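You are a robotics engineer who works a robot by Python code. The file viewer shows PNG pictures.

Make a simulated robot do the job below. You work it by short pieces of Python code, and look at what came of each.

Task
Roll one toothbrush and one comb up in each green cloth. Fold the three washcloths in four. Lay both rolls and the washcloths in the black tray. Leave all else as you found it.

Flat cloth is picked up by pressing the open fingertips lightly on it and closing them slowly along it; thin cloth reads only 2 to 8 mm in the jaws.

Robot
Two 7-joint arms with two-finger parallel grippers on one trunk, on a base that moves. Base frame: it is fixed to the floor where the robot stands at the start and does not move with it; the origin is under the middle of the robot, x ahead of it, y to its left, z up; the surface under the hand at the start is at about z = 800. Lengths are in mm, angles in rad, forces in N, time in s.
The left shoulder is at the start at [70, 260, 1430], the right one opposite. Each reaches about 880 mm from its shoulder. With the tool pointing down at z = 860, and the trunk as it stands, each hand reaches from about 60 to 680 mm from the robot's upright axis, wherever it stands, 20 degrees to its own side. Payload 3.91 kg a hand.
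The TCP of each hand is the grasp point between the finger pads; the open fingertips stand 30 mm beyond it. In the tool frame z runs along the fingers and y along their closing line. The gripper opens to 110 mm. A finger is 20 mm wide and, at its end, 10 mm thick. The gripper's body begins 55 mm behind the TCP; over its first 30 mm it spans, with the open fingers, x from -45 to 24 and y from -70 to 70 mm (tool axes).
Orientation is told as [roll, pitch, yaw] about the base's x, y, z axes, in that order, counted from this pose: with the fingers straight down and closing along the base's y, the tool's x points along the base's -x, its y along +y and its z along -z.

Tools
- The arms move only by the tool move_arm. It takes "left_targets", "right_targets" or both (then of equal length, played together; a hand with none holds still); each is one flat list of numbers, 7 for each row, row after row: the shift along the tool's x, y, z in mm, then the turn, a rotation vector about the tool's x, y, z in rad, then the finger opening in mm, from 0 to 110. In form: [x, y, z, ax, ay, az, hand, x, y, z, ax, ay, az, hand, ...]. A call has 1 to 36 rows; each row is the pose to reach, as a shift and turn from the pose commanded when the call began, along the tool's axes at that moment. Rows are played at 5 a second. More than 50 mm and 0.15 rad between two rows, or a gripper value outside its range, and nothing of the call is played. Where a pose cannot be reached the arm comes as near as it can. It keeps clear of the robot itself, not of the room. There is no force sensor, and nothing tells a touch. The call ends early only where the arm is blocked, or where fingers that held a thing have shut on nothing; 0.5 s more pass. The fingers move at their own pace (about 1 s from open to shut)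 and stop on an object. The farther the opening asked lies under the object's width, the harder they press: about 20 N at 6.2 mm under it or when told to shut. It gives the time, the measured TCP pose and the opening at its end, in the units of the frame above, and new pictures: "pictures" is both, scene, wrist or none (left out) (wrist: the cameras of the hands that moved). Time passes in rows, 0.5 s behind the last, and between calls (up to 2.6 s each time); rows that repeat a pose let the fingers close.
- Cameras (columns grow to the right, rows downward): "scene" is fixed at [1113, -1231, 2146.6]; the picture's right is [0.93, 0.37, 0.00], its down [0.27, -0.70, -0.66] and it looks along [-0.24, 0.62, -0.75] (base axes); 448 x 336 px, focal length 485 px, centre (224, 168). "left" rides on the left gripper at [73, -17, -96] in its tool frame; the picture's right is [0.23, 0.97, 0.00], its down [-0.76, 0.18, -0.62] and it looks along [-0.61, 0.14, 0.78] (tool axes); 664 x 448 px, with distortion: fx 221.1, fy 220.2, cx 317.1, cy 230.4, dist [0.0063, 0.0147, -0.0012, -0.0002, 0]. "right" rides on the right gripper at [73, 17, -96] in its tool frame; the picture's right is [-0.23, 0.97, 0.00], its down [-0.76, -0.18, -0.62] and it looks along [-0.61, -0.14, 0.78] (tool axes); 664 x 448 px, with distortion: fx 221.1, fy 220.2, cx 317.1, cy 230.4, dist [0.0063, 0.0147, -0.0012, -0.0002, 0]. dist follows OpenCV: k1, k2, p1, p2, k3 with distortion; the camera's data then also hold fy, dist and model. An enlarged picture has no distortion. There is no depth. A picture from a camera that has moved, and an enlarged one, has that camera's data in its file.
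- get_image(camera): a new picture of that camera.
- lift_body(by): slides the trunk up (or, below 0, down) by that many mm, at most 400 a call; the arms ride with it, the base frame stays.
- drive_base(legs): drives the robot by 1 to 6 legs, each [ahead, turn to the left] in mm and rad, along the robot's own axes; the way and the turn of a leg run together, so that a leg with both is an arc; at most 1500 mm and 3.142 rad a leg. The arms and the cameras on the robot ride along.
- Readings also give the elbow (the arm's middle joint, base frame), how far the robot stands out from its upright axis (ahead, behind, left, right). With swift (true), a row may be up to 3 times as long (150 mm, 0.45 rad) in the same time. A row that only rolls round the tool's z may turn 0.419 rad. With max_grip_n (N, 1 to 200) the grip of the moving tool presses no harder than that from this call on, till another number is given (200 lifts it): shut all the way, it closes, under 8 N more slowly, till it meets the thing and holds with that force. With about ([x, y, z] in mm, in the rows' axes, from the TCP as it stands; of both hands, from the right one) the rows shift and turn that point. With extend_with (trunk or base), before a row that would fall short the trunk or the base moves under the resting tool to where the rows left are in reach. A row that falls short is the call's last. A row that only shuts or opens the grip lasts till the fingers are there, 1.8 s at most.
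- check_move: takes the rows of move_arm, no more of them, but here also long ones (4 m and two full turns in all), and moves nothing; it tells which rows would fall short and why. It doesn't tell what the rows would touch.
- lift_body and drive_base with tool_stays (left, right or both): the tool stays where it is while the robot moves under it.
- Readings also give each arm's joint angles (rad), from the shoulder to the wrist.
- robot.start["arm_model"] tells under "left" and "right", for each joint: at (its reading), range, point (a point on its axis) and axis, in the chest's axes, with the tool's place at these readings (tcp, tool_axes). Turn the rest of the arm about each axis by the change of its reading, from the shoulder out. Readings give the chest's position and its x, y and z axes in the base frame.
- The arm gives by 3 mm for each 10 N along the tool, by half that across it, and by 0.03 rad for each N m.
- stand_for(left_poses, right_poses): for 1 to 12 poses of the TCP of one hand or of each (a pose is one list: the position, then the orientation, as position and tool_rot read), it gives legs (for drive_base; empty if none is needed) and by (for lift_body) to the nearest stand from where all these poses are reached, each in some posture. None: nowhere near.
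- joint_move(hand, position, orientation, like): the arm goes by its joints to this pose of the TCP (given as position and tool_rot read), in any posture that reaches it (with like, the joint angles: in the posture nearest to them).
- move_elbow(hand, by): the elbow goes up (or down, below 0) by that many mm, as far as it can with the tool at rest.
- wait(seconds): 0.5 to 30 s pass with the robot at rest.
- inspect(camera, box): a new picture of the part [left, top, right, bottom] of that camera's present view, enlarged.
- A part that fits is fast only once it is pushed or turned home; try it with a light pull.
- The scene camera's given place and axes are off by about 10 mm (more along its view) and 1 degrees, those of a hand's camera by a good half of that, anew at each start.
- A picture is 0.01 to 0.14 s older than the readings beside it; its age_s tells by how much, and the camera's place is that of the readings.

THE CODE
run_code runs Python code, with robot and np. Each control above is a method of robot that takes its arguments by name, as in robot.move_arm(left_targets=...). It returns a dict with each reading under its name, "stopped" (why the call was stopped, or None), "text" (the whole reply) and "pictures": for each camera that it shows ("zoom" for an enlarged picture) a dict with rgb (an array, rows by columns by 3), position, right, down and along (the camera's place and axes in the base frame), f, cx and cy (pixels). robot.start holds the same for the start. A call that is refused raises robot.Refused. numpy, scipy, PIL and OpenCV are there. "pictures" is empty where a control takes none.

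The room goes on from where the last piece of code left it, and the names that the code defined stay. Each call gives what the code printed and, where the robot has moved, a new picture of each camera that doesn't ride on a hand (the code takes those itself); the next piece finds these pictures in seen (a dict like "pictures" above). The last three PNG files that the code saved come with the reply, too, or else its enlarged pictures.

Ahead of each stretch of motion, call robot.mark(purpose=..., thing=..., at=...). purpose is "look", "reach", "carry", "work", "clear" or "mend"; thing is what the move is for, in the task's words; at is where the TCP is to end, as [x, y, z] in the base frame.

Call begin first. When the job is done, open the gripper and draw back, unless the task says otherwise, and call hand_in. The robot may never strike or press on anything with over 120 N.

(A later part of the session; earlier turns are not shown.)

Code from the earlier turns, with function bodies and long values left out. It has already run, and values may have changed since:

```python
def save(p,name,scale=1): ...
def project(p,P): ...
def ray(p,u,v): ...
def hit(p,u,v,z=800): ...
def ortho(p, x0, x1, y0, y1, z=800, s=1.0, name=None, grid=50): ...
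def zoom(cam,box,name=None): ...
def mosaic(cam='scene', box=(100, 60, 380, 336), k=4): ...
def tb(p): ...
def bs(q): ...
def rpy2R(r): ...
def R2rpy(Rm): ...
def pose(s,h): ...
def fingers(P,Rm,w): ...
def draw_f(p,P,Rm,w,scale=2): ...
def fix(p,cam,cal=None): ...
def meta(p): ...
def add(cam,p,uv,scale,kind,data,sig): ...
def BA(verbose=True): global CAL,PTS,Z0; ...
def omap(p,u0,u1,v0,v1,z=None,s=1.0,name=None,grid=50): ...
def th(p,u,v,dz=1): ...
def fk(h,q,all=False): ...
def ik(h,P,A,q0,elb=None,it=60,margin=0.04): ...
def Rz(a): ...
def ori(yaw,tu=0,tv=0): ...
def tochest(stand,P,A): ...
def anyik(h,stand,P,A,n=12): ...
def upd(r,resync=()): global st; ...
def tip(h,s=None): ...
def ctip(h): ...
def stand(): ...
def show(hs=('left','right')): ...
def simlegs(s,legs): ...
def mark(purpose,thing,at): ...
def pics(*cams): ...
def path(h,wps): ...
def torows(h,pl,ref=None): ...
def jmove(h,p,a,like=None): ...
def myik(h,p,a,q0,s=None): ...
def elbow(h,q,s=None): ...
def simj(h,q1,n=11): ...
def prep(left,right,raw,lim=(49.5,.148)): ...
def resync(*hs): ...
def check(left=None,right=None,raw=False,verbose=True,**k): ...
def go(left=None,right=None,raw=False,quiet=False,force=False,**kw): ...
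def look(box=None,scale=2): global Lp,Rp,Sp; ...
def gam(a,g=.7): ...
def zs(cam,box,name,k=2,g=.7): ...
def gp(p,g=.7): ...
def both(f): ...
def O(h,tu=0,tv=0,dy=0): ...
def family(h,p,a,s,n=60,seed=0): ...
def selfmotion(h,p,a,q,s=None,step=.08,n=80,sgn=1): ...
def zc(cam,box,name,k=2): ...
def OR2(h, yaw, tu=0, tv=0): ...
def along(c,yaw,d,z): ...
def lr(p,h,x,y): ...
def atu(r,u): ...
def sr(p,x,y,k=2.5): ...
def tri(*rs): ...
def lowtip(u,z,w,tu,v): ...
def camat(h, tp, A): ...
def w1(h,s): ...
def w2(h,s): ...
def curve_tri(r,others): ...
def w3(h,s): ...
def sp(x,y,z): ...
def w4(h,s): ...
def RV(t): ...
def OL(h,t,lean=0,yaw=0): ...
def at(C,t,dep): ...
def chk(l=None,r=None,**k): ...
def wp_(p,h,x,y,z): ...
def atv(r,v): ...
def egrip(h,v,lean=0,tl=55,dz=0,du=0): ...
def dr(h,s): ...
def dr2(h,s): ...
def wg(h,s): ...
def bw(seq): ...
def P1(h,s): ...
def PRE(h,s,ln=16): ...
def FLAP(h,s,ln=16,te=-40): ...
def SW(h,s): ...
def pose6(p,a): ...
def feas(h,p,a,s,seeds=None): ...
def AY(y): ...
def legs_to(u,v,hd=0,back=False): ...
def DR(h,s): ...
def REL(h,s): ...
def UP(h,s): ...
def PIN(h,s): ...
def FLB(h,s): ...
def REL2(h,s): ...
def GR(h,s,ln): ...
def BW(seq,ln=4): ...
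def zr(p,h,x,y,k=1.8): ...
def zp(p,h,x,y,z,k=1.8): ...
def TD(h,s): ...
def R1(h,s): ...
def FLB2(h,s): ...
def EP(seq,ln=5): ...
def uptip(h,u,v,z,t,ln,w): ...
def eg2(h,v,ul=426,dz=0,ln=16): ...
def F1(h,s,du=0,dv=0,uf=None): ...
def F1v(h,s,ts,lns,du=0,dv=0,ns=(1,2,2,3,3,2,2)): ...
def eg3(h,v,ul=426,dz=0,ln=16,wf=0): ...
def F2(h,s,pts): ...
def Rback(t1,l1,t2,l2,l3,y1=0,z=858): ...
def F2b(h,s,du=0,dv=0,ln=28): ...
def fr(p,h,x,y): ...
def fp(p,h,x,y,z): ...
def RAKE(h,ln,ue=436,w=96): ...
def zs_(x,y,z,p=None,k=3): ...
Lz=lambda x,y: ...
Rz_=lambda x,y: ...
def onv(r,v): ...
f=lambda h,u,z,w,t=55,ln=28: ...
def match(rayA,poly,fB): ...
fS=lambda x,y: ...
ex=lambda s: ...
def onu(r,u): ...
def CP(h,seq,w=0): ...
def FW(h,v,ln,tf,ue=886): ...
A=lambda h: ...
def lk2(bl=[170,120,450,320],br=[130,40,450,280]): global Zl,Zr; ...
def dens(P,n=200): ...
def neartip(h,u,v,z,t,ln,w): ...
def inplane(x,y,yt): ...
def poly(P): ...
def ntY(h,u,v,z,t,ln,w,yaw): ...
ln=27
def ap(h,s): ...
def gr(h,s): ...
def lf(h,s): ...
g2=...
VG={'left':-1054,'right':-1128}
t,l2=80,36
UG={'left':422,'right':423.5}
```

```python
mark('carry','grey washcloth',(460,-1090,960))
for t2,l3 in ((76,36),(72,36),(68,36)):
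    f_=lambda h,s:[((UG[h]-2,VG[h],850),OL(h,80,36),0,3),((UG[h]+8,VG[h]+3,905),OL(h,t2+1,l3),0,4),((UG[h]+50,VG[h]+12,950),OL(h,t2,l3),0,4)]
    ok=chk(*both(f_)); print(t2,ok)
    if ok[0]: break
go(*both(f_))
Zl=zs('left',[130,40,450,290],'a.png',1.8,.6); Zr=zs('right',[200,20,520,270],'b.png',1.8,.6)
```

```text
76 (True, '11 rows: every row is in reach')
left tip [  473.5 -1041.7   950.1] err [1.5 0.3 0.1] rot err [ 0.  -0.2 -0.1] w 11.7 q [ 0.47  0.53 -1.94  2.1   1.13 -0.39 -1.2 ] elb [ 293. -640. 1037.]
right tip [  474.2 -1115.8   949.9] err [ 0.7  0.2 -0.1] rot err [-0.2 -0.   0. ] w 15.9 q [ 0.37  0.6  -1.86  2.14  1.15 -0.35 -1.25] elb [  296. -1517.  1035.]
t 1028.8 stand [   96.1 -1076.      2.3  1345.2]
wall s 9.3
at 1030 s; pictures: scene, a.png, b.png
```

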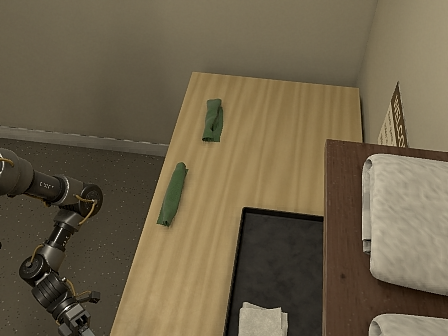

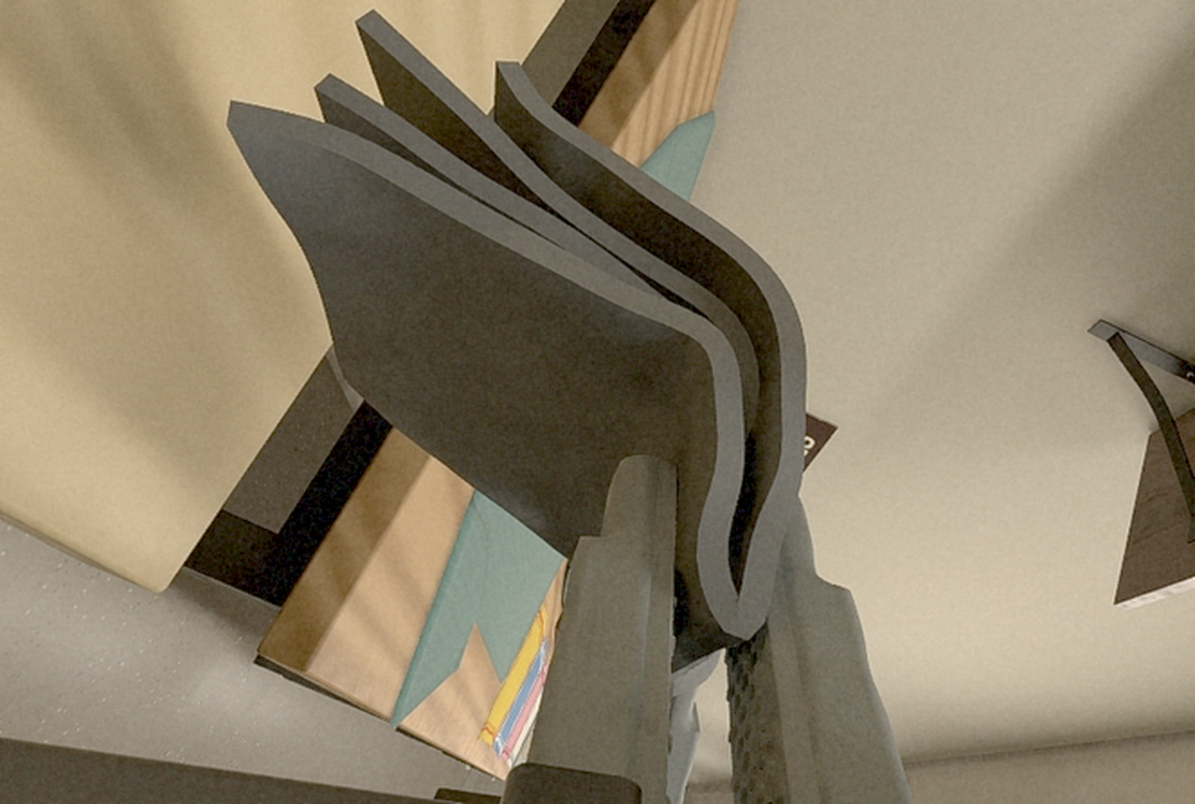

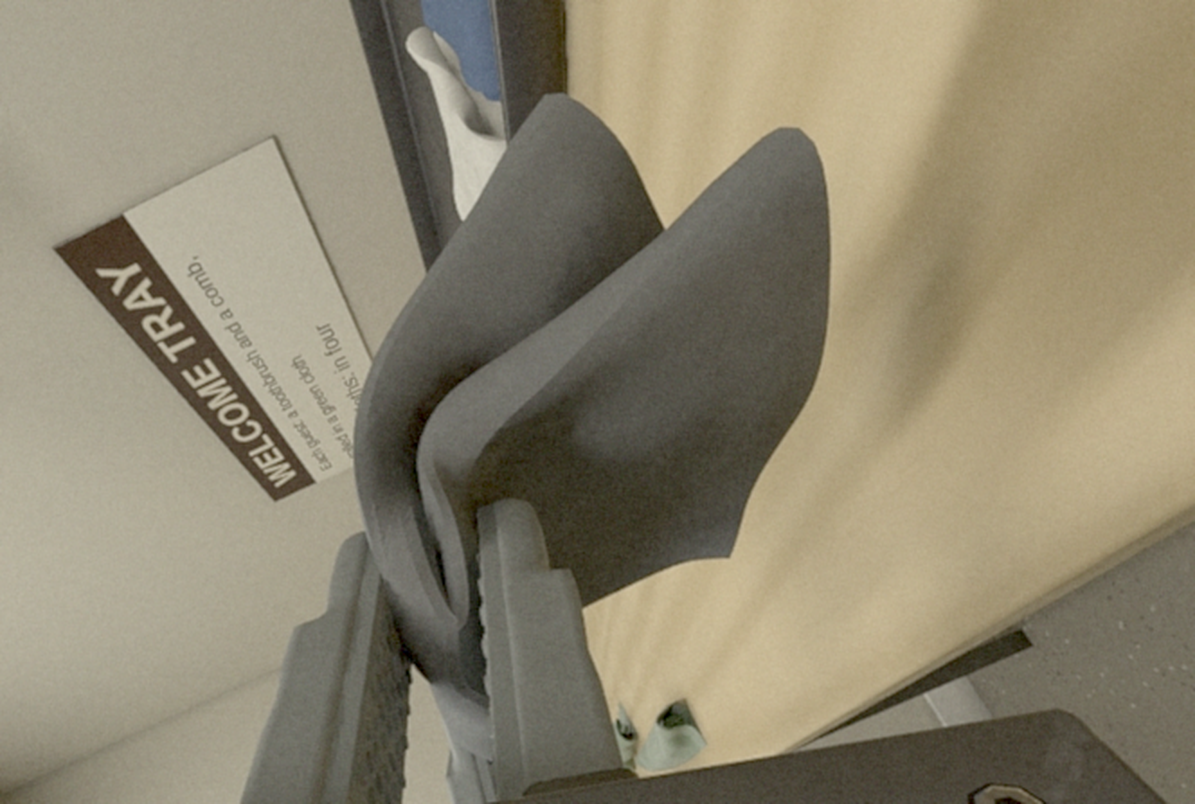

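```python
print('L4',tri(zr(Zl,'left',229,125),zr(Zr,'right',730,556)))
for n,(x,y) in dict(L4=(229,115),L3=(322,82),L2=(365,15),L1=(507,62),b4=(705,325),b1=(790,310),m4=(480,215)).items(): print(n,onv(zr(Zl,'left',x,y),-1012))
for n,(x,y) in dict(bot=(795,130),top=(555,95),bb=(440,420),bt=(365,400)).items(): print(n,onv(zr(Zr,'right',x,y),-1143))
print('closed bottom',tri(zr(Zl,'left',345,380),zr(Zr,'right',800,132)))
for tgt in ((225,-705),(240,-705)):
    s=(tgt[0],tgt[1],0,1215)
    for u,z,t in ((1040,915,76),(1000,880,76),(965,850,62),(945,825,48)):
        print(tgt,u,z,t,[feas(h,(u,-705+sg*37,z),OL(h,t,36),s) for h,sg in (('left',1),('right',-1))])
```

```text
L4 (array([  484.8, -1009.9,   863.8]), [0.4, 0.4])
L4 [  488.3 -1012.    861.3]
L3 [  500.8 -1012.    868.8]
L2 [  516.2 -1012.    867.6]
L1 [  520.3 -1012.    889.9]
b4 [  490.7 -1012.    937. ]
b1 [  500.2 -1012.    948.1]
m4 [  491.3 -1012.    899.4]
bot [  505.6 -1143.    866.3]
top [  536.6 -1143.    896.2]
bb [  483.8 -1143.    940.7]
bt [  493.8 -1143.    950.6]
closed bottom (array([  513.3, -1125.5,   844.8]), [10.4, 10.4])
(225, -705) 1040 915 76 [array([ 1.19,  0.29, -1.73,  0.99,  0.24, -0.08, -0.  ]), array([ 1.16,  0.29, -1.65,  0.99,  0.2 , -0.07, -0.06])]
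(225, -705) 1000 880 76 [array([ 1.12,  0.34, -1.75,  1.12,  0.32, -0.15, -0.07]), array([ 1.08,  0.35, -1.67,  1.12,  0.28, -0.14, -0.13])]
(225, -705) 965 850 62 [array([ 1.16,  0.4 , -1.76,  1.26,  0.1 , -0.24,  0.12]), array([ 1.12,  0.4 , -1.67,  1.27,  0.06, -0.23,  0.06])]
(225, -705) 945 825 48 [array([ 1.2 ,  0.4 , -1.74,  1.27, -0.14, -0.19,  0.33]), array([ 1.16,  0.4 , -1.65,  1.26, -0.19, -0.2 ,  0.27])]
(240, -705) 1040 915 76 [array([ 1.18,  0.33, -1.74,  1.08,  0.25, -0.13, -0.02]), array([ 1.15,  0.33, -1.66,  1.08,  0.21, -0.12, -0.08])]
(240, -705) 1000 880 76 [array([ 1.11,  0.37, -1.76,  1.2 ,  0.34, -0.2 , -0.09]), array([ 1.08,  0.38, -1.68,  1.2 ,  0.3 , -0.19, -0.15])]
(240, -705) 965 850 62 [array([ 1.15,  0.42, -1.76,  1.34,  0.12, -0.28,  0.1 ]), array([ 1.11,  0.43, -1.68,  1.34,  0.08, -0.28,  0.05])]
(240, -705) 945 825 48 [array([ 1.19,  0.42, -1.75,  1.34, -0.13, -0.24,  0.33]), array([ 1.15,  0.43, -1.66,  1.34, -0.18, -0.25,  0.28])]
at 1030 s; pictures: none, as the robot has not moved
```

```python
for bu,cz in ((225,1345),(240,1345),(225,1290),(225,1250)):
    s=(bu,-685,0,cz); print(bu,cz)
    for u,z,t in ((1060,910,76),(985,872,72),(960,850,60),(948,825,42)):
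        print('  ',u,z,t,[feas(h,(u,-685+sg*38,z),OL(h,t,29),s) for h,sg in (('left',1),('right',-1))])
```

```text
225 1345
   1060 910 76 [None, None]
   985 872 72 [array([ 0.89,  0.13, -1.74,  0.67,  0.42, -0.06, -0.07]), array([ 0.87,  0.13, -1.66,  0.68,  0.39, -0.04, -0.13])]
   960 850 60 [array([ 0.94,  0.21, -1.74,  0.87,  0.21, -0.17,  0.04]), array([ 0.91,  0.21, -1.66,  0.88,  0.18, -0.16, -0.02])]
   948 825 42 [array([ 1.01,  0.18, -1.7 ,  0.81, -0.16, -0.09,  0.25]), array([ 0.99,  0.18, -1.62,  0.81, -0.19, -0.1 ,  0.18])]
240 1345
   1060 910 76 [None, None]
   985 872 72 [array([ 0.88,  0.18, -1.75,  0.79,  0.44, -0.12, -0.1 ]), array([ 0.86,  0.18, -1.67,  0.8 ,  0.41, -0.1 , -0.16])]
   960 850 60 [array([ 0.93,  0.25, -1.75,  0.97,  0.23, -0.23,  0.02]), array([ 0.9 ,  0.25, -1.67,  0.97,  0.2 , -0.21, -0.04])]
   948 825 42 [array([ 1.  ,  0.23, -1.7 ,  0.92, -0.15, -0.15,  0.25]), array([ 0.97,  0.23, -1.62,  0.92, -0.18, -0.16,  0.18])]
225 1290
   1060 910 76 [array([ 1.04,  0.07, -1.69,  0.52,  0.31,  0.04, -0.03]), array([ 1.03,  0.07, -1.62,  0.53,  0.29,  0.05, -0.1 ])]
   985 872 72 [array([ 0.98,  0.26, -1.74,  0.99,  0.36, -0.23, -0.1 ]), array([ 0.95,  0.26, -1.66,  1.  ,  0.33, -0.22, -0.16])]
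   960 850 60 [array([ 1.02,  0.31, -1.72,  1.12,  0.14, -0.31,  0.05]), array([ 0.99,  0.31, -1.64,  1.12,  0.11, -0.3 , -0.01])]
   948 825 42 [array([ 1.1 ,  0.28, -1.67,  1.05, -0.25, -0.21,  0.31]), array([ 1.06,  0.28, -1.58,  1.04, -0.28, -0.22,  0.24])]
225 1250
   1060 910 76 [array([ 1.11,  0.17, -1.69,  0.77,  0.26, -0.1 , -0.04]), array([ 1.09,  0.17, -1.61,  0.78,  0.24, -0.09, -0.11])]
   985 872 72 [array([ 1.05,  0.32, -1.73,  1.15,  0.31, -0.32, -0.09]), array([ 1.01,  0.32, -1.65,  1.15,  0.28, -0.31, -0.15])]
   960 850 60 [array([ 1.09,  0.36, -1.71,  1.25,  0.07, -0.39,  0.08]), array([ 1.05,  0.36, -1.62,  1.25,  0.04, -0.38,  0.02])]
   948 825 42 [array([ 1.16,  0.32, -1.65,  1.17, -0.32, -0.27,  0.36]), array([ 1.12,  0.32, -1.56,  1.16, -0.36, -0.29,  0.29])]
at 1030 s; pictures: none, as the robot has not moved
```

```python
mark('carry','grey washcloth',(610,-685,990))
for t2,l3 in ((74,31),(72,33),(72,36)):
    f_=lambda h,s:[((UG[h]+85,-1066+s*38,985),OL(h,t2,l3),0,4)]
    ok=chk(*both(f_)); print(t2,ok)
    if ok[0]: break
go(*both(f_))
r=robot.drive_base(legs=legs_to(222,-685)); upd(r,('left','right')); show()
Zl=zs('left',[130,40,450,290],'a.png',1.8,.6); Zr=zs('right',[200,20,520,270],'b.png',1.8,.6)
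```

```text
74 (True, '4 rows: every row is in reach')
left tip [  508.8 -1027.4   984.6] err [ 1.8  0.6 -0.4] rot err [ 0.1 -0.1 -0.1] w 11.7 q [ 0.51  0.53 -1.85  2.2   1.17 -0.56 -1.28] elb [ 308. -641. 1043.]
right tip [  509.1 -1103.1   984.7] err [ 0.6  0.9 -0.3] rot err [-0.2  0.1  0.1] w 12.7 q [ 0.39  0.51 -1.75  2.22  1.21 -0.55 -1.4 ] elb [  309. -1486.  1024.]
t 1031.4 stand [   96.5 -1076.      2.3  1345.2]
wall s 4.9
left tip [ 637.4 -643.6  984.4] err [0. 0. 0.] rot err [0. 0. 0.] w 11.4 q [ 0.5   0.53 -1.85  2.2   1.17 -0.56 -1.28] elb [ 441. -254. 1043.]
right tip [ 636.7 -719.6  984.4] err [0. 0. 0.] rot err [0. 0. 0.] w 12.2 q [ 0.39  0.52 -1.74  2.22  1.21 -0.55 -1.39] elb [  431. -1102.  1025.]
t 1040.5 stand [ 224.7 -686.4    1.5 1345.2]
at 1041 s; pictures: scene, a.png, b.png
```

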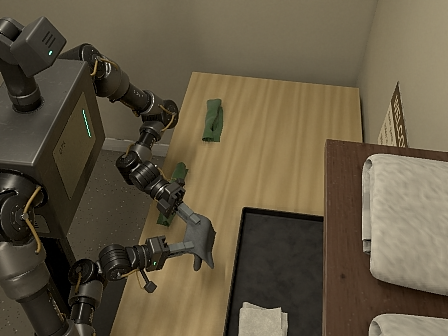

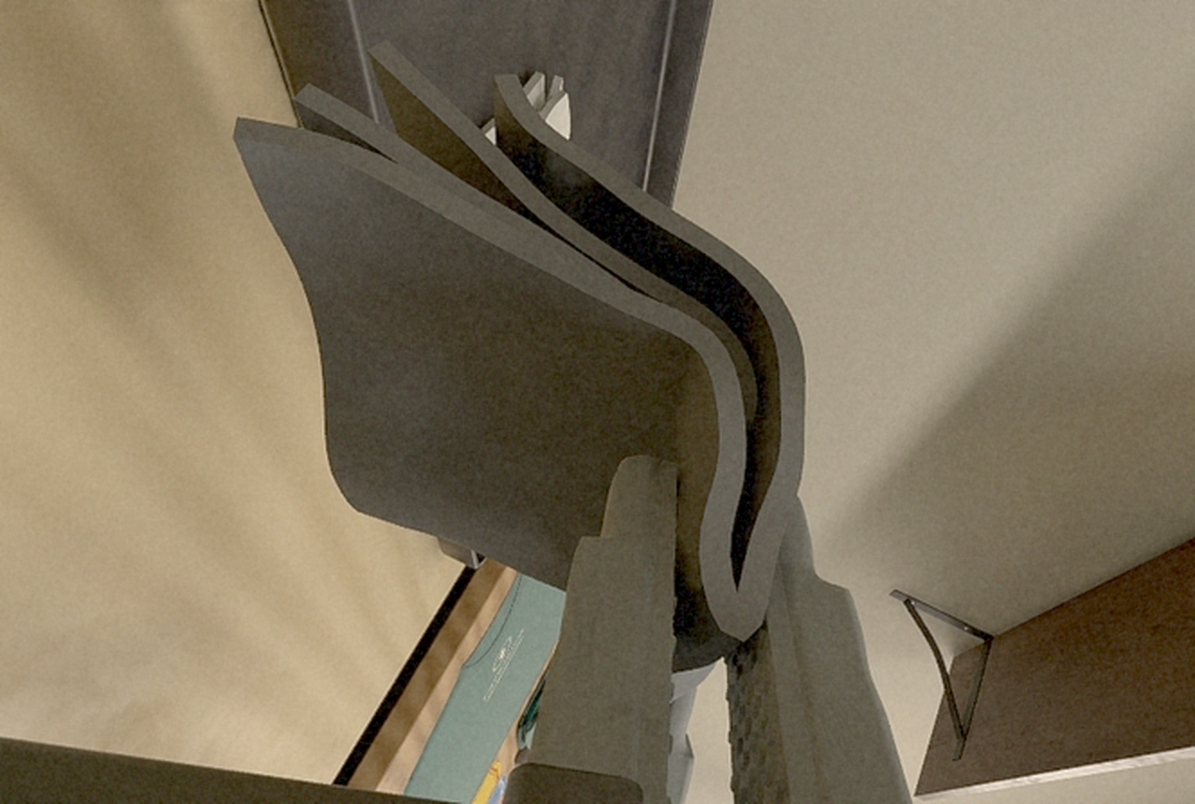

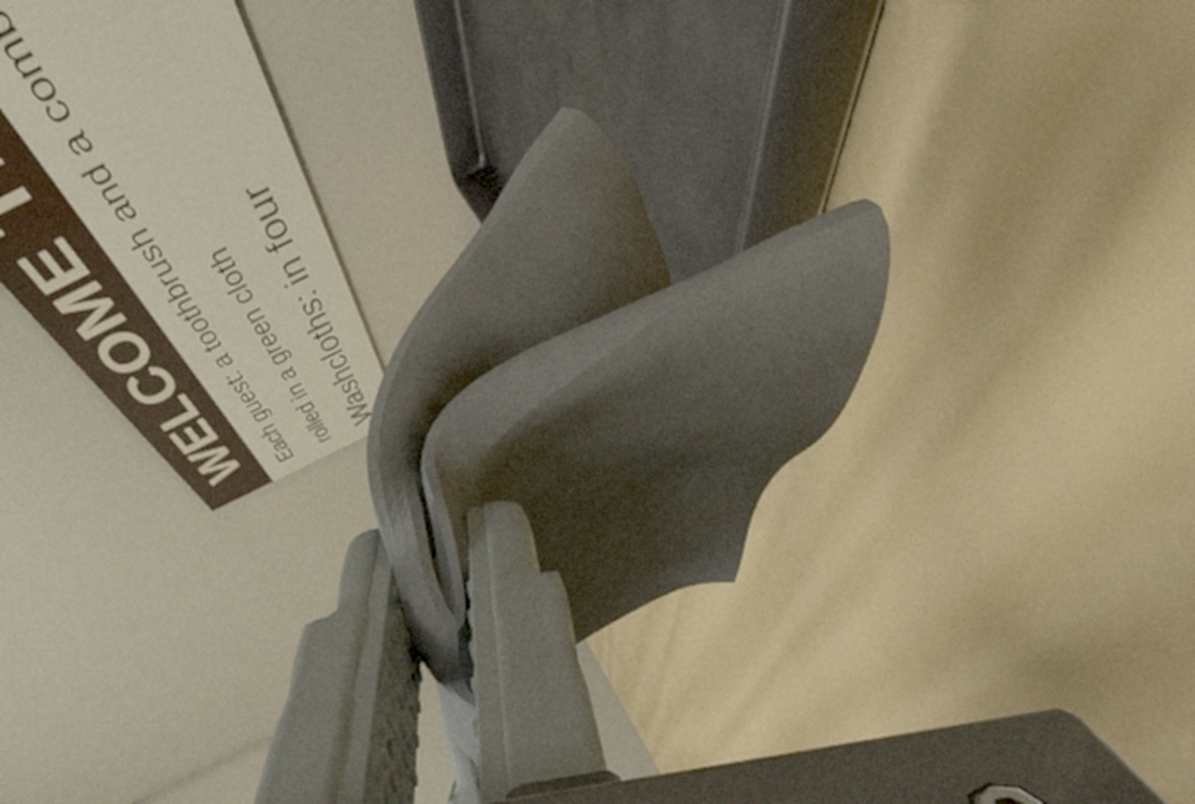

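```python
VG={'left':-685+39,'right':-685-39}
mark('carry','grey washcloth',(1035,-685,920))
def GS(seq,ln=33): return both(lambda h,s:[((u,VG[h],z),OL(h,t,ln),w,n) for u,z,t,w,n in seq])
go(*GS([(850,975,80,0,6)]))
r=robot.lift_body(by=-85,tool_stays='both'); upd(r)
seq=[(1000,945,84,0,4),(1062,912,85,0,3)]
print(chk(*GS(seq+[(1025,890,85,0,2),(985,876,78,0,2),(962,852,62,0,3),(950,826,42,0,3)])))
go(*GS(seq))
Zl=zs('left',[130,40,450,290],'a.png',1.8,.55); Zr=zs('right',[200,20,520,270],'b.png',1.8,.55)
```

```text
left tip [ 851.5 -646.7  974.2] err [ 1.5 -0.7 -0.8] rot err [ 0.   0.2 -0.1] w 11.4 q [ 0.88  0.47 -1.78  1.59  0.66 -0.42 -0.51] elb [ 551. -275. 1117.]
right tip [ 851.  -724.1  974.2] err [ 1.  -0.1 -0.8] rot err [0.  0.3 0. ] w 12.2 q [ 0.82  0.52 -1.69  1.64  0.66 -0.42 -0.57] elb [  554. -1101.  1107.]
t 1042.6 stand [ 225.6 -687.     1.5 1344.9]
wall s 6.7
(True, '17 rows: every row is in reach')
left tip [1062.  -647.3  911.9] err [ 0.  -1.3 -0.1] rot err [0.1 0.1 0.1] w 11.4 q [ 1.01 -0.05 -1.55  0.28  0.39  0.3  -0.18] elb [ 609. -465. 1060.]
right tip [1061.6 -724.1  911.2] err [-0.4 -0.1 -0.8] rot err [0.1 0.3 0.1] w 12.2 q [ 1.    0.13 -1.53  0.58  0.39  0.16 -0.23] elb [ 621. -954. 1055.]
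t 1046.8 stand [ 224.7 -687.3    1.5 1260. ]
wall s 8.5
at 1048 s; pictures: scene, a.png, b.png
```

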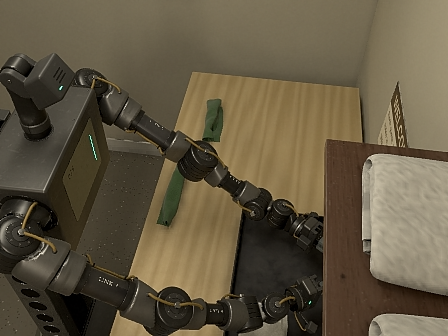

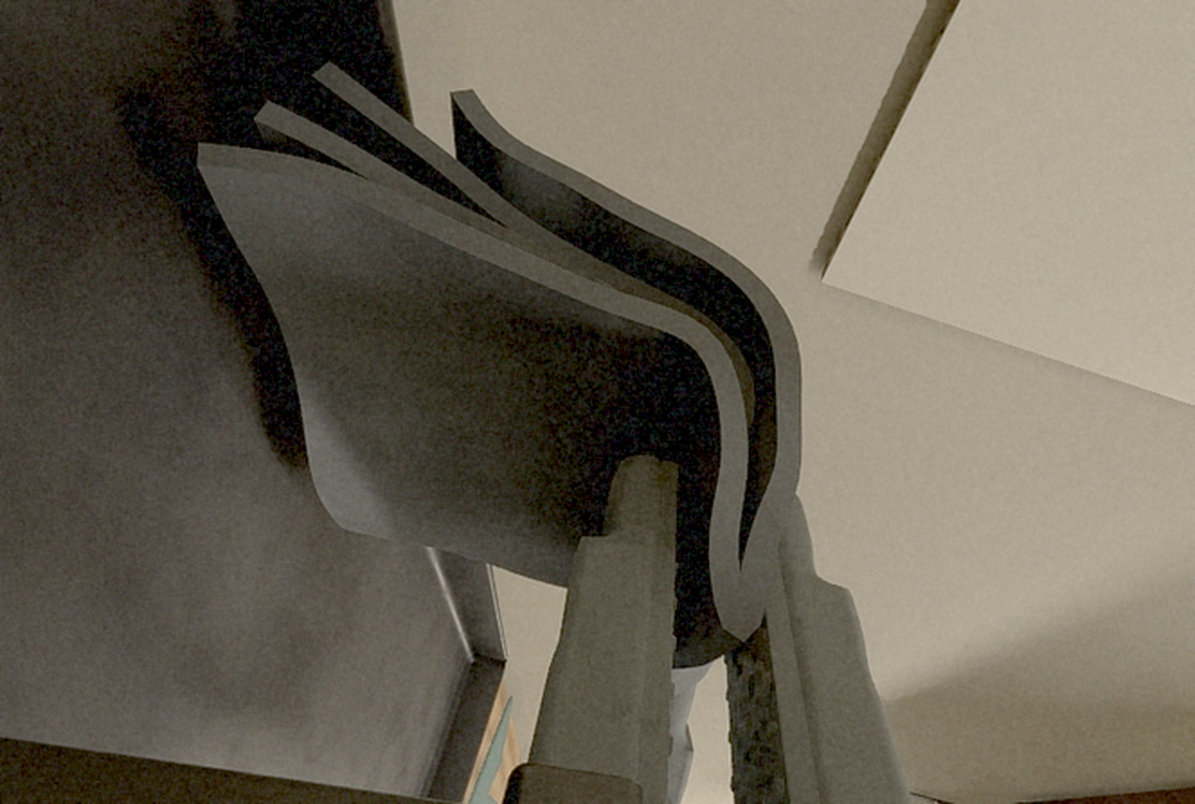

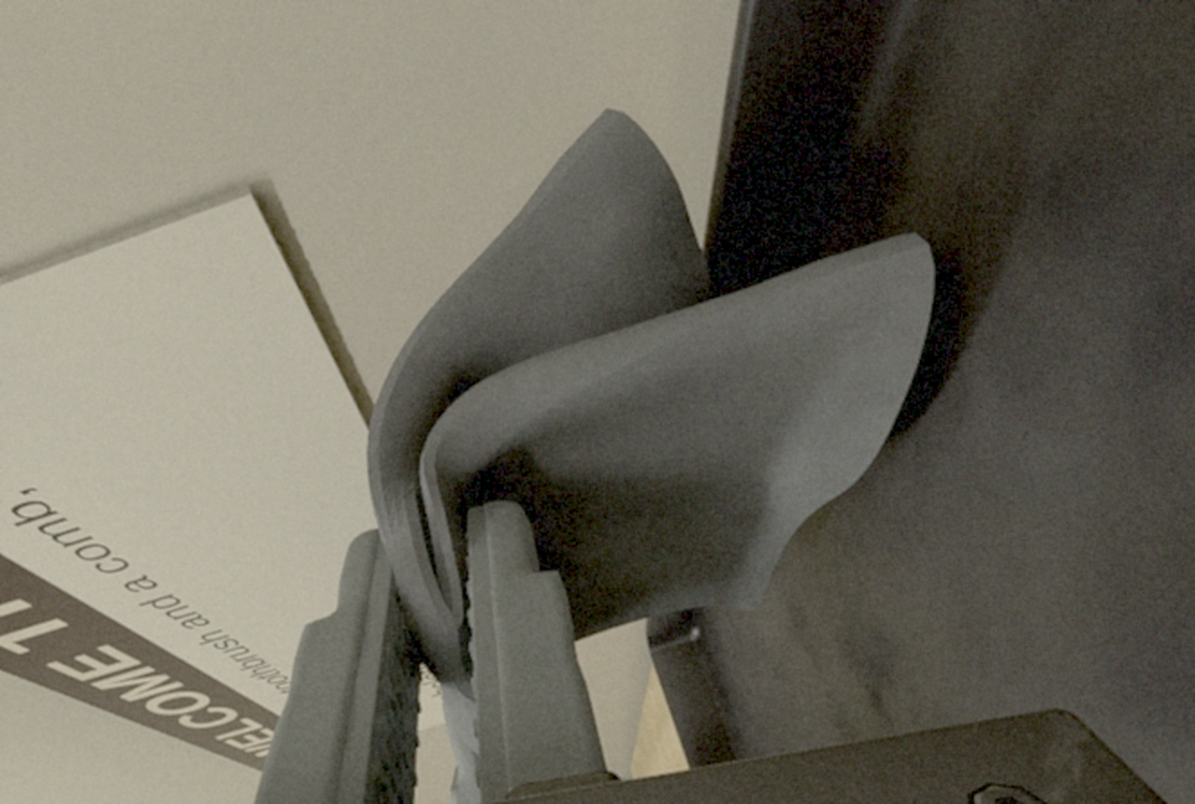

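```python
print('L4',tri(zr(Zl,'left',198,165),zr(Zr,'right',755,606)))
print('closed',tri(zr(Zl,'left',335,520),zr(Zr,'right',925,250)))
RD=dens([(925,250),(932,310),(905,410),(865,480),(800,525),(765,590)])
for x,y in [(235,245),(275,320),(298,390),(310,470)]:
    r1=zr(Zl,'left',x,y); print(min((tri(r1,zr(Zr,'right',a,b)) for a,b in RD),key=lambda t:t[1][0]))
for n,(x,y) in dict(L4=(198,155),m=(330,178),m4=(480,240),b4=(690,330)).items(): print(n,onv(zr(Zl,'left',x,y),-615))
```

```text
L4 (array([1075.3, -612. ,  826. ]), [2.4, 2.4])
closed (array([1080.3, -740.5,  814.3]), [3.6, 3.6])
(array([1125. , -691.7,  779.8]), [1.3, 1.3])
(array([1114.7, -704.1,  789.7]), [1.6, 1.6])
(array([1103.6, -716.1,  797.9]), [0.1, 0.1])
(array([1083.3, -721.3,  807.8]), [0.0, 0.0])
L4 [1081.2 -615.   824.6]
m [1084.6 -615.   842.1]
m4 [1082.1 -615.   865.3]
b4 [1078. -615.  899.]
at 1048 s; pictures: none, as the robot has not moved
```

```python
mark('carry','grey washcloth',(945,-685,880))
go(*GS([(1030,901,85,0,2),(995,888,84,0,2),(968,874,78,0,2)]))
Zl=zs('left',[130,10,450,290],'a.png',1.8,.55); Zr=zs('right',[200,0,520,270],'b.png',1.8,.55)
```

```text
left tip [ 967.7 -646.4  873.5] err [-0.3 -0.4 -0.5] rot err [ 0.1  0.  -0. ] w 11.4 q [ 0.98  0.3  -1.72  1.09  0.44 -0.18 -0.22] elb [ 591. -336. 1048.]
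right tip [ 967.9 -723.8  873.8] err [-0.1  0.2 -0.2] rot err [-0.  -0.  -0.1] w 12.2 q [ 0.92  0.37 -1.61  1.17  0.42 -0.2  -0.3 ] elb [  594. -1044.  1038.]
t 1050.3 stand [ 225.3 -687.     1.5 1259.6]
wall s 6.2
at 1051 s; pictures: scene, a.png, b.png
```

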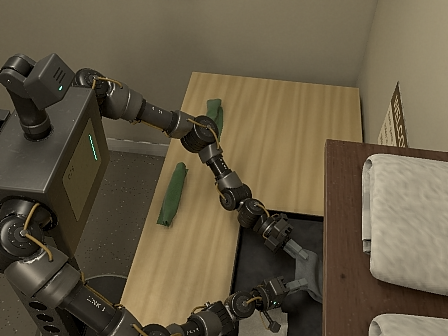

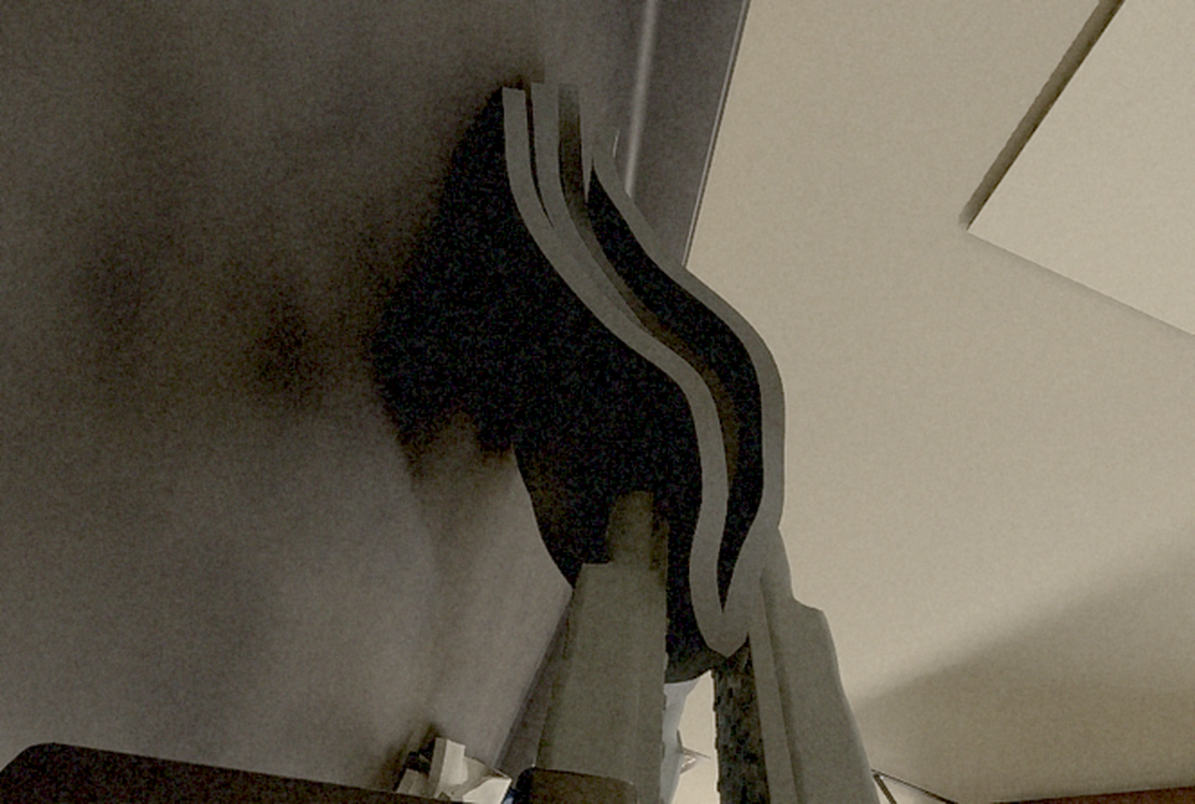

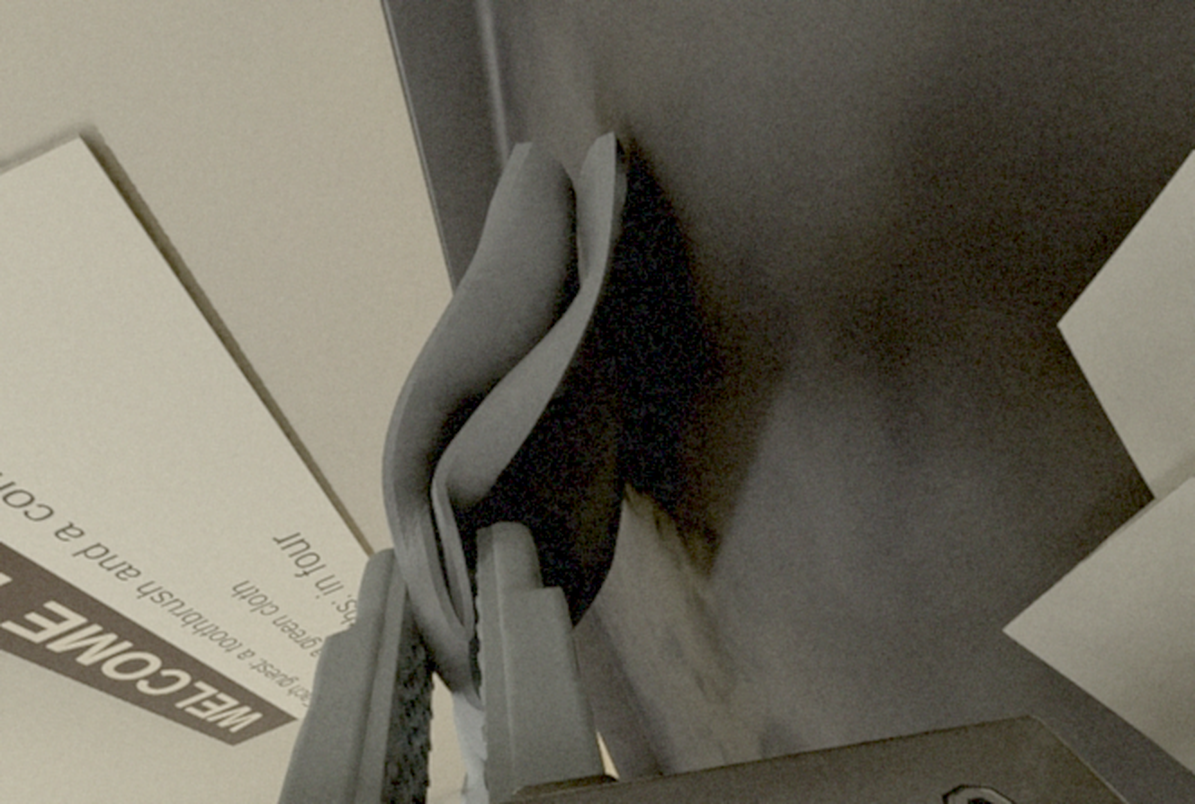

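```python
mark('carry','grey washcloth',(933,-685,846))
L,R=both(lambda h,s:[((956,VG[h],856),OL(h,63,32),0,2),((950,VG[h],840),OL(h,51,31),0,2),((950,VG[h],827),OL(h,43,30),0,2)])
go(L,R)
Zl=zs('left',[170,10,490,290],'a.png',1.8,.55); Zr=zs('right',[160,0,480,270],'b.png',1.8,.55)
```

```text
left tip [ 950.  -646.5  827.3] err [ 0.  -0.5  0.3] rot err [-0.1 -0.2  0.2] w 11.2 q [ 1.1   0.28 -1.57  1.1  -0.31 -0.23  0.25] elb [ 617. -341. 1093.]
right tip [ 949.9 -723.7  827.1] err [-0.1  0.3  0.1] rot err [ 0.2 -0.  -0. ] w 12.0 q [ 1.06  0.36 -1.49  1.17 -0.33 -0.28  0.21] elb [  623. -1041.  1084.]
t 1052.2 stand [ 224.7 -686.7    1.5 1261. ]
wall s 6.3
at 1052 s; pictures: scene, a.png, b.png
```

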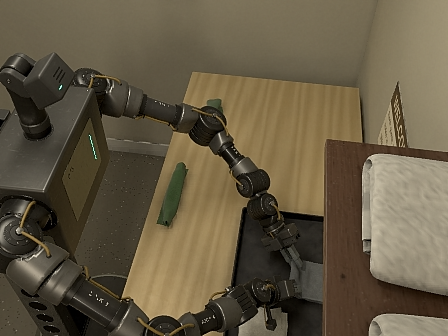

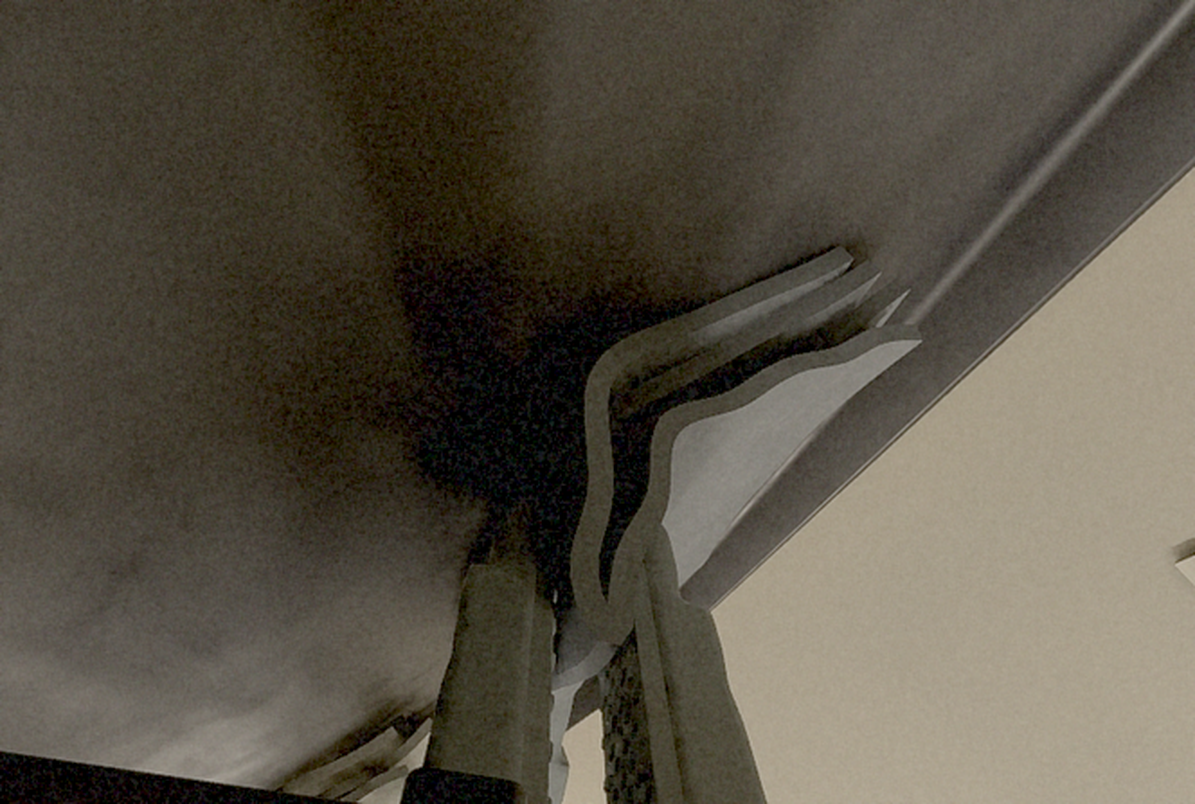

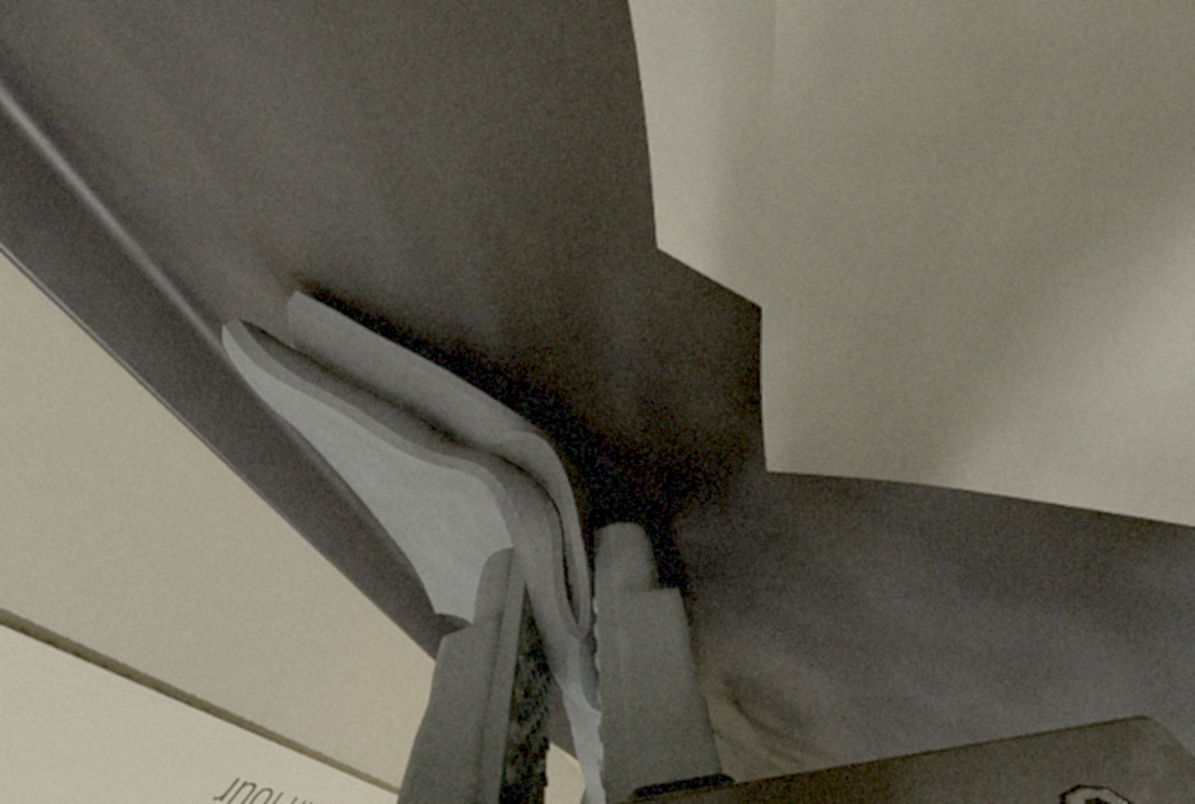

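```python
mark('clear','grey washcloth',(850,-685,930))
L,R=both(lambda h,s:[(lowtip(943,822,30,43,VG[h]),OL(h,43,30),30,2),(lowtip(930,822,52,41,VG[h]),OL(h,41,30),52,2),(lowtip(900,826,62,38,VG[h]+s*6),OL(h,38,30),62,3),((895,VG[h]+s*20,905),OL(h,32,28),66,3)])
go(L,R)
Zl=zs('left',[230,20,490,200],'a.png',1.8,.55); Zr=zs('right',[160,0,420,180],'b.png',1.8,.55)
Sp=zs('scene',[260,230,340,320],'c.png',2.5,.6)
```

```text
left tip [ 895.2 -626.1  904.9] err [ 0.2 -0.1 -0.1] rot err [ 0.2  0.1 -0.1] w 66.3 q [ 1.26  0.42 -1.49  1.44 -0.73 -0.33  0.6 ] elb [ 626. -292. 1152.]
right tip [ 895.7 -744.   904.8] err [ 0.7 -0.  -0.2] rot err [ 0.1 -0.1  0.2] w 66.3 q [ 1.19  0.48 -1.38  1.5  -0.78 -0.39  0.57] elb [  632. -1085.  1135.]
t 1055.4 stand [ 225.  -687.     1.5 1260.7]
wall s 8.0
at 1055 s; pictures: scene, a.png, b.png, c.png
```

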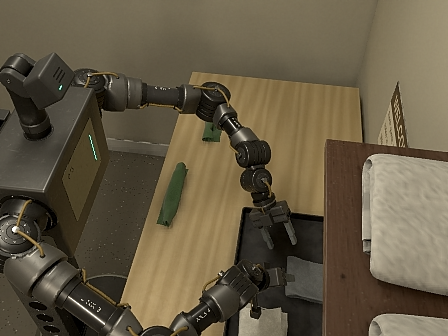

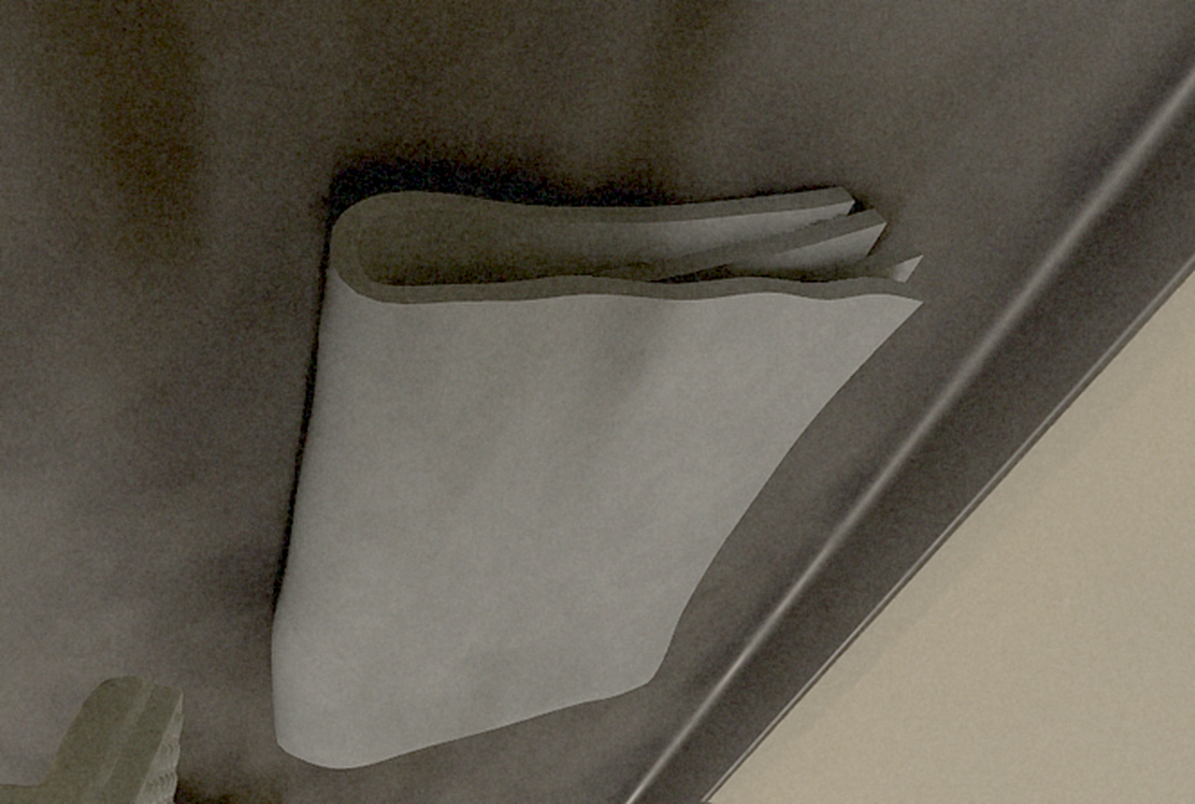

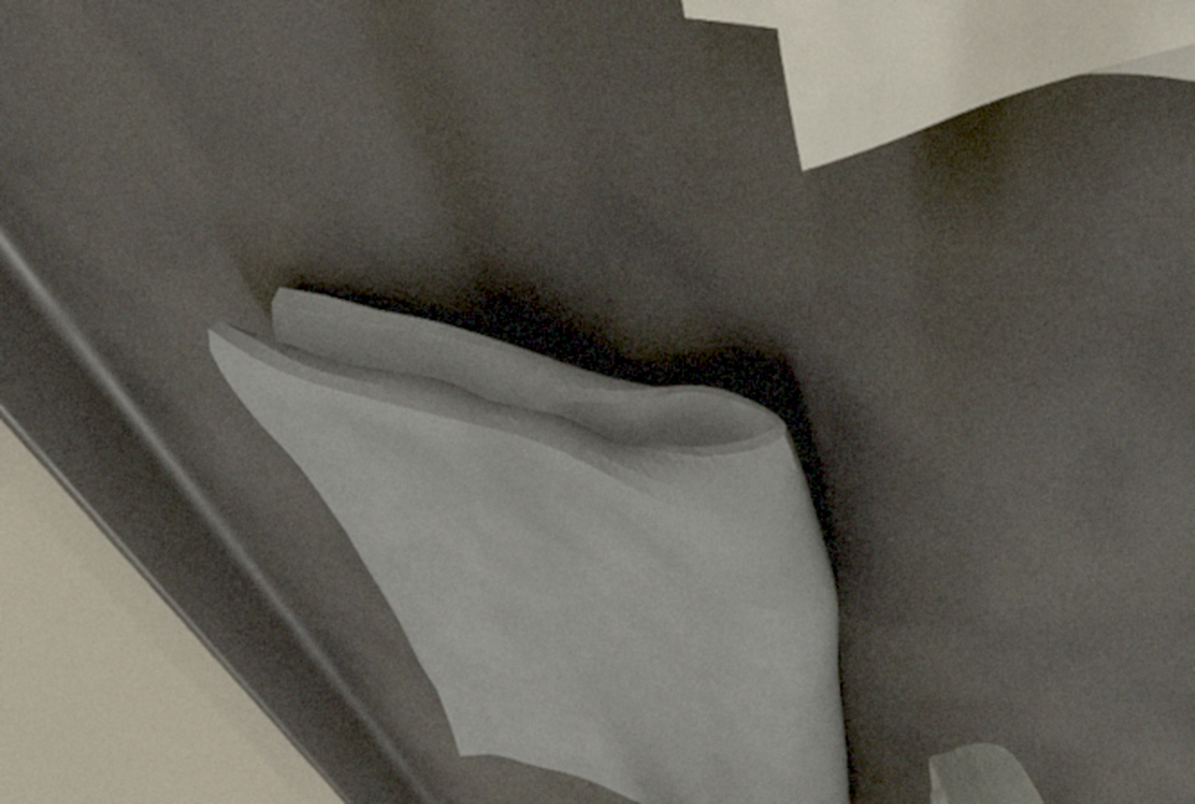

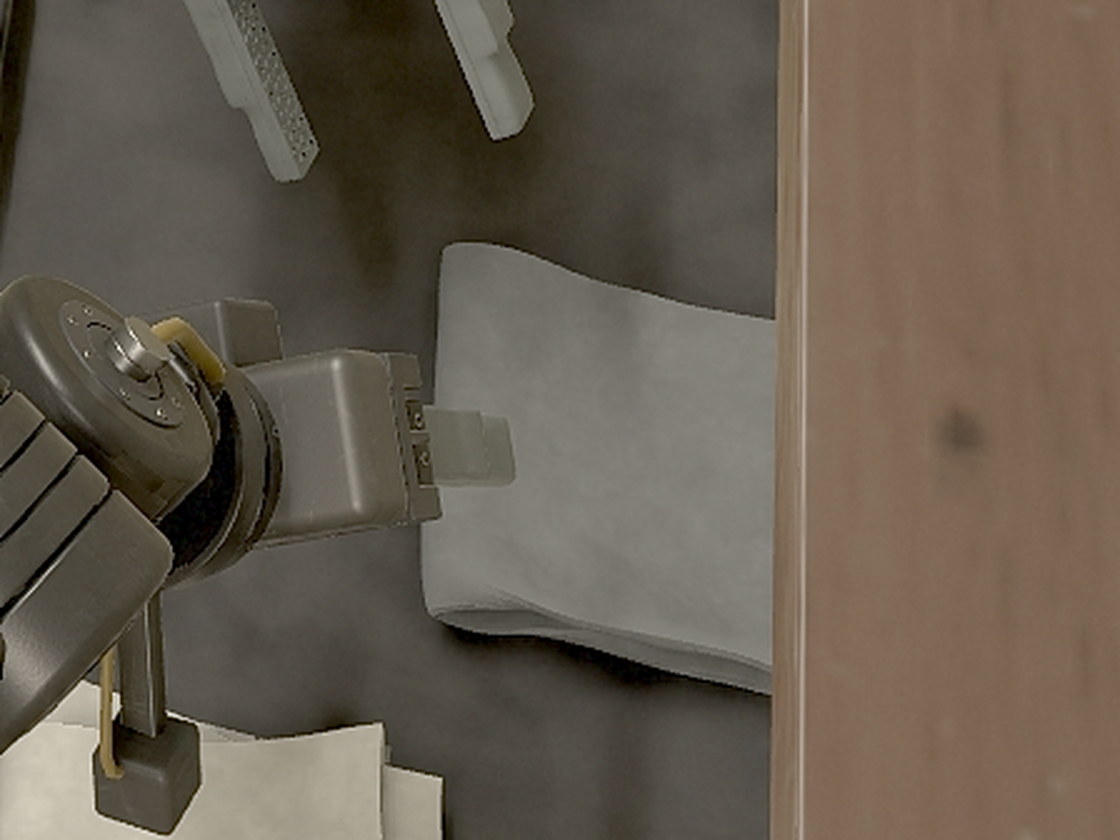

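```python
print('L1',tri(zr(Zl,'left',922,301),zr(Zr,'right',461,755)))
for n,(x,y,z) in dict(L4=(853,202,808),L3=(885,224,813),L2=(921,256,817),apex=(332,245,822)).items(): print(n,zp(Zl,'left',x,y,z))
print('closed',tri(zr(Zl,'left',655,675),zr(Zr,'right',210,335)),zp(Zr,'right',275,300,812),'spine closed',tri(zr(Zl,'left',278,742),zr(Zr,'right',787,430)))
print('spine',[zp(Sp,'scene',x,y,825,2.5) for x,y in [(442,260),(430,420),(422,590)]])
Sp=zs('scene',[145,150,215,235],'a.png',2.6,.7)
Sp1=zs('scene',[185,90,245,150],'b.png',2.6,.7)
```

```text
L1 (array([1043.2, -624.8,  830.9]), [0.6, 0.6])
L4 [1036.1 -619.2  808. ]
L3 [1042.4 -620.9  813. ]
L2 [1053.9 -625.8  817. ]
apex [ 913.9 -606.6  822. ]
closed (array([1043.9, -751.5,  825.5]), [0.4, 0.4]) [1036.4 -750.5  812. ] spine closed (array([ 918.8, -742.5,  818.3]), [0.6, 0.6])
spine [array([ 916.8, -616.6,  825. ]), array([ 916.2, -678. ,  825. ]), array([ 917.2, -739.6,  825. ])]
at 1055 s; pictures: a.png, b.png
```

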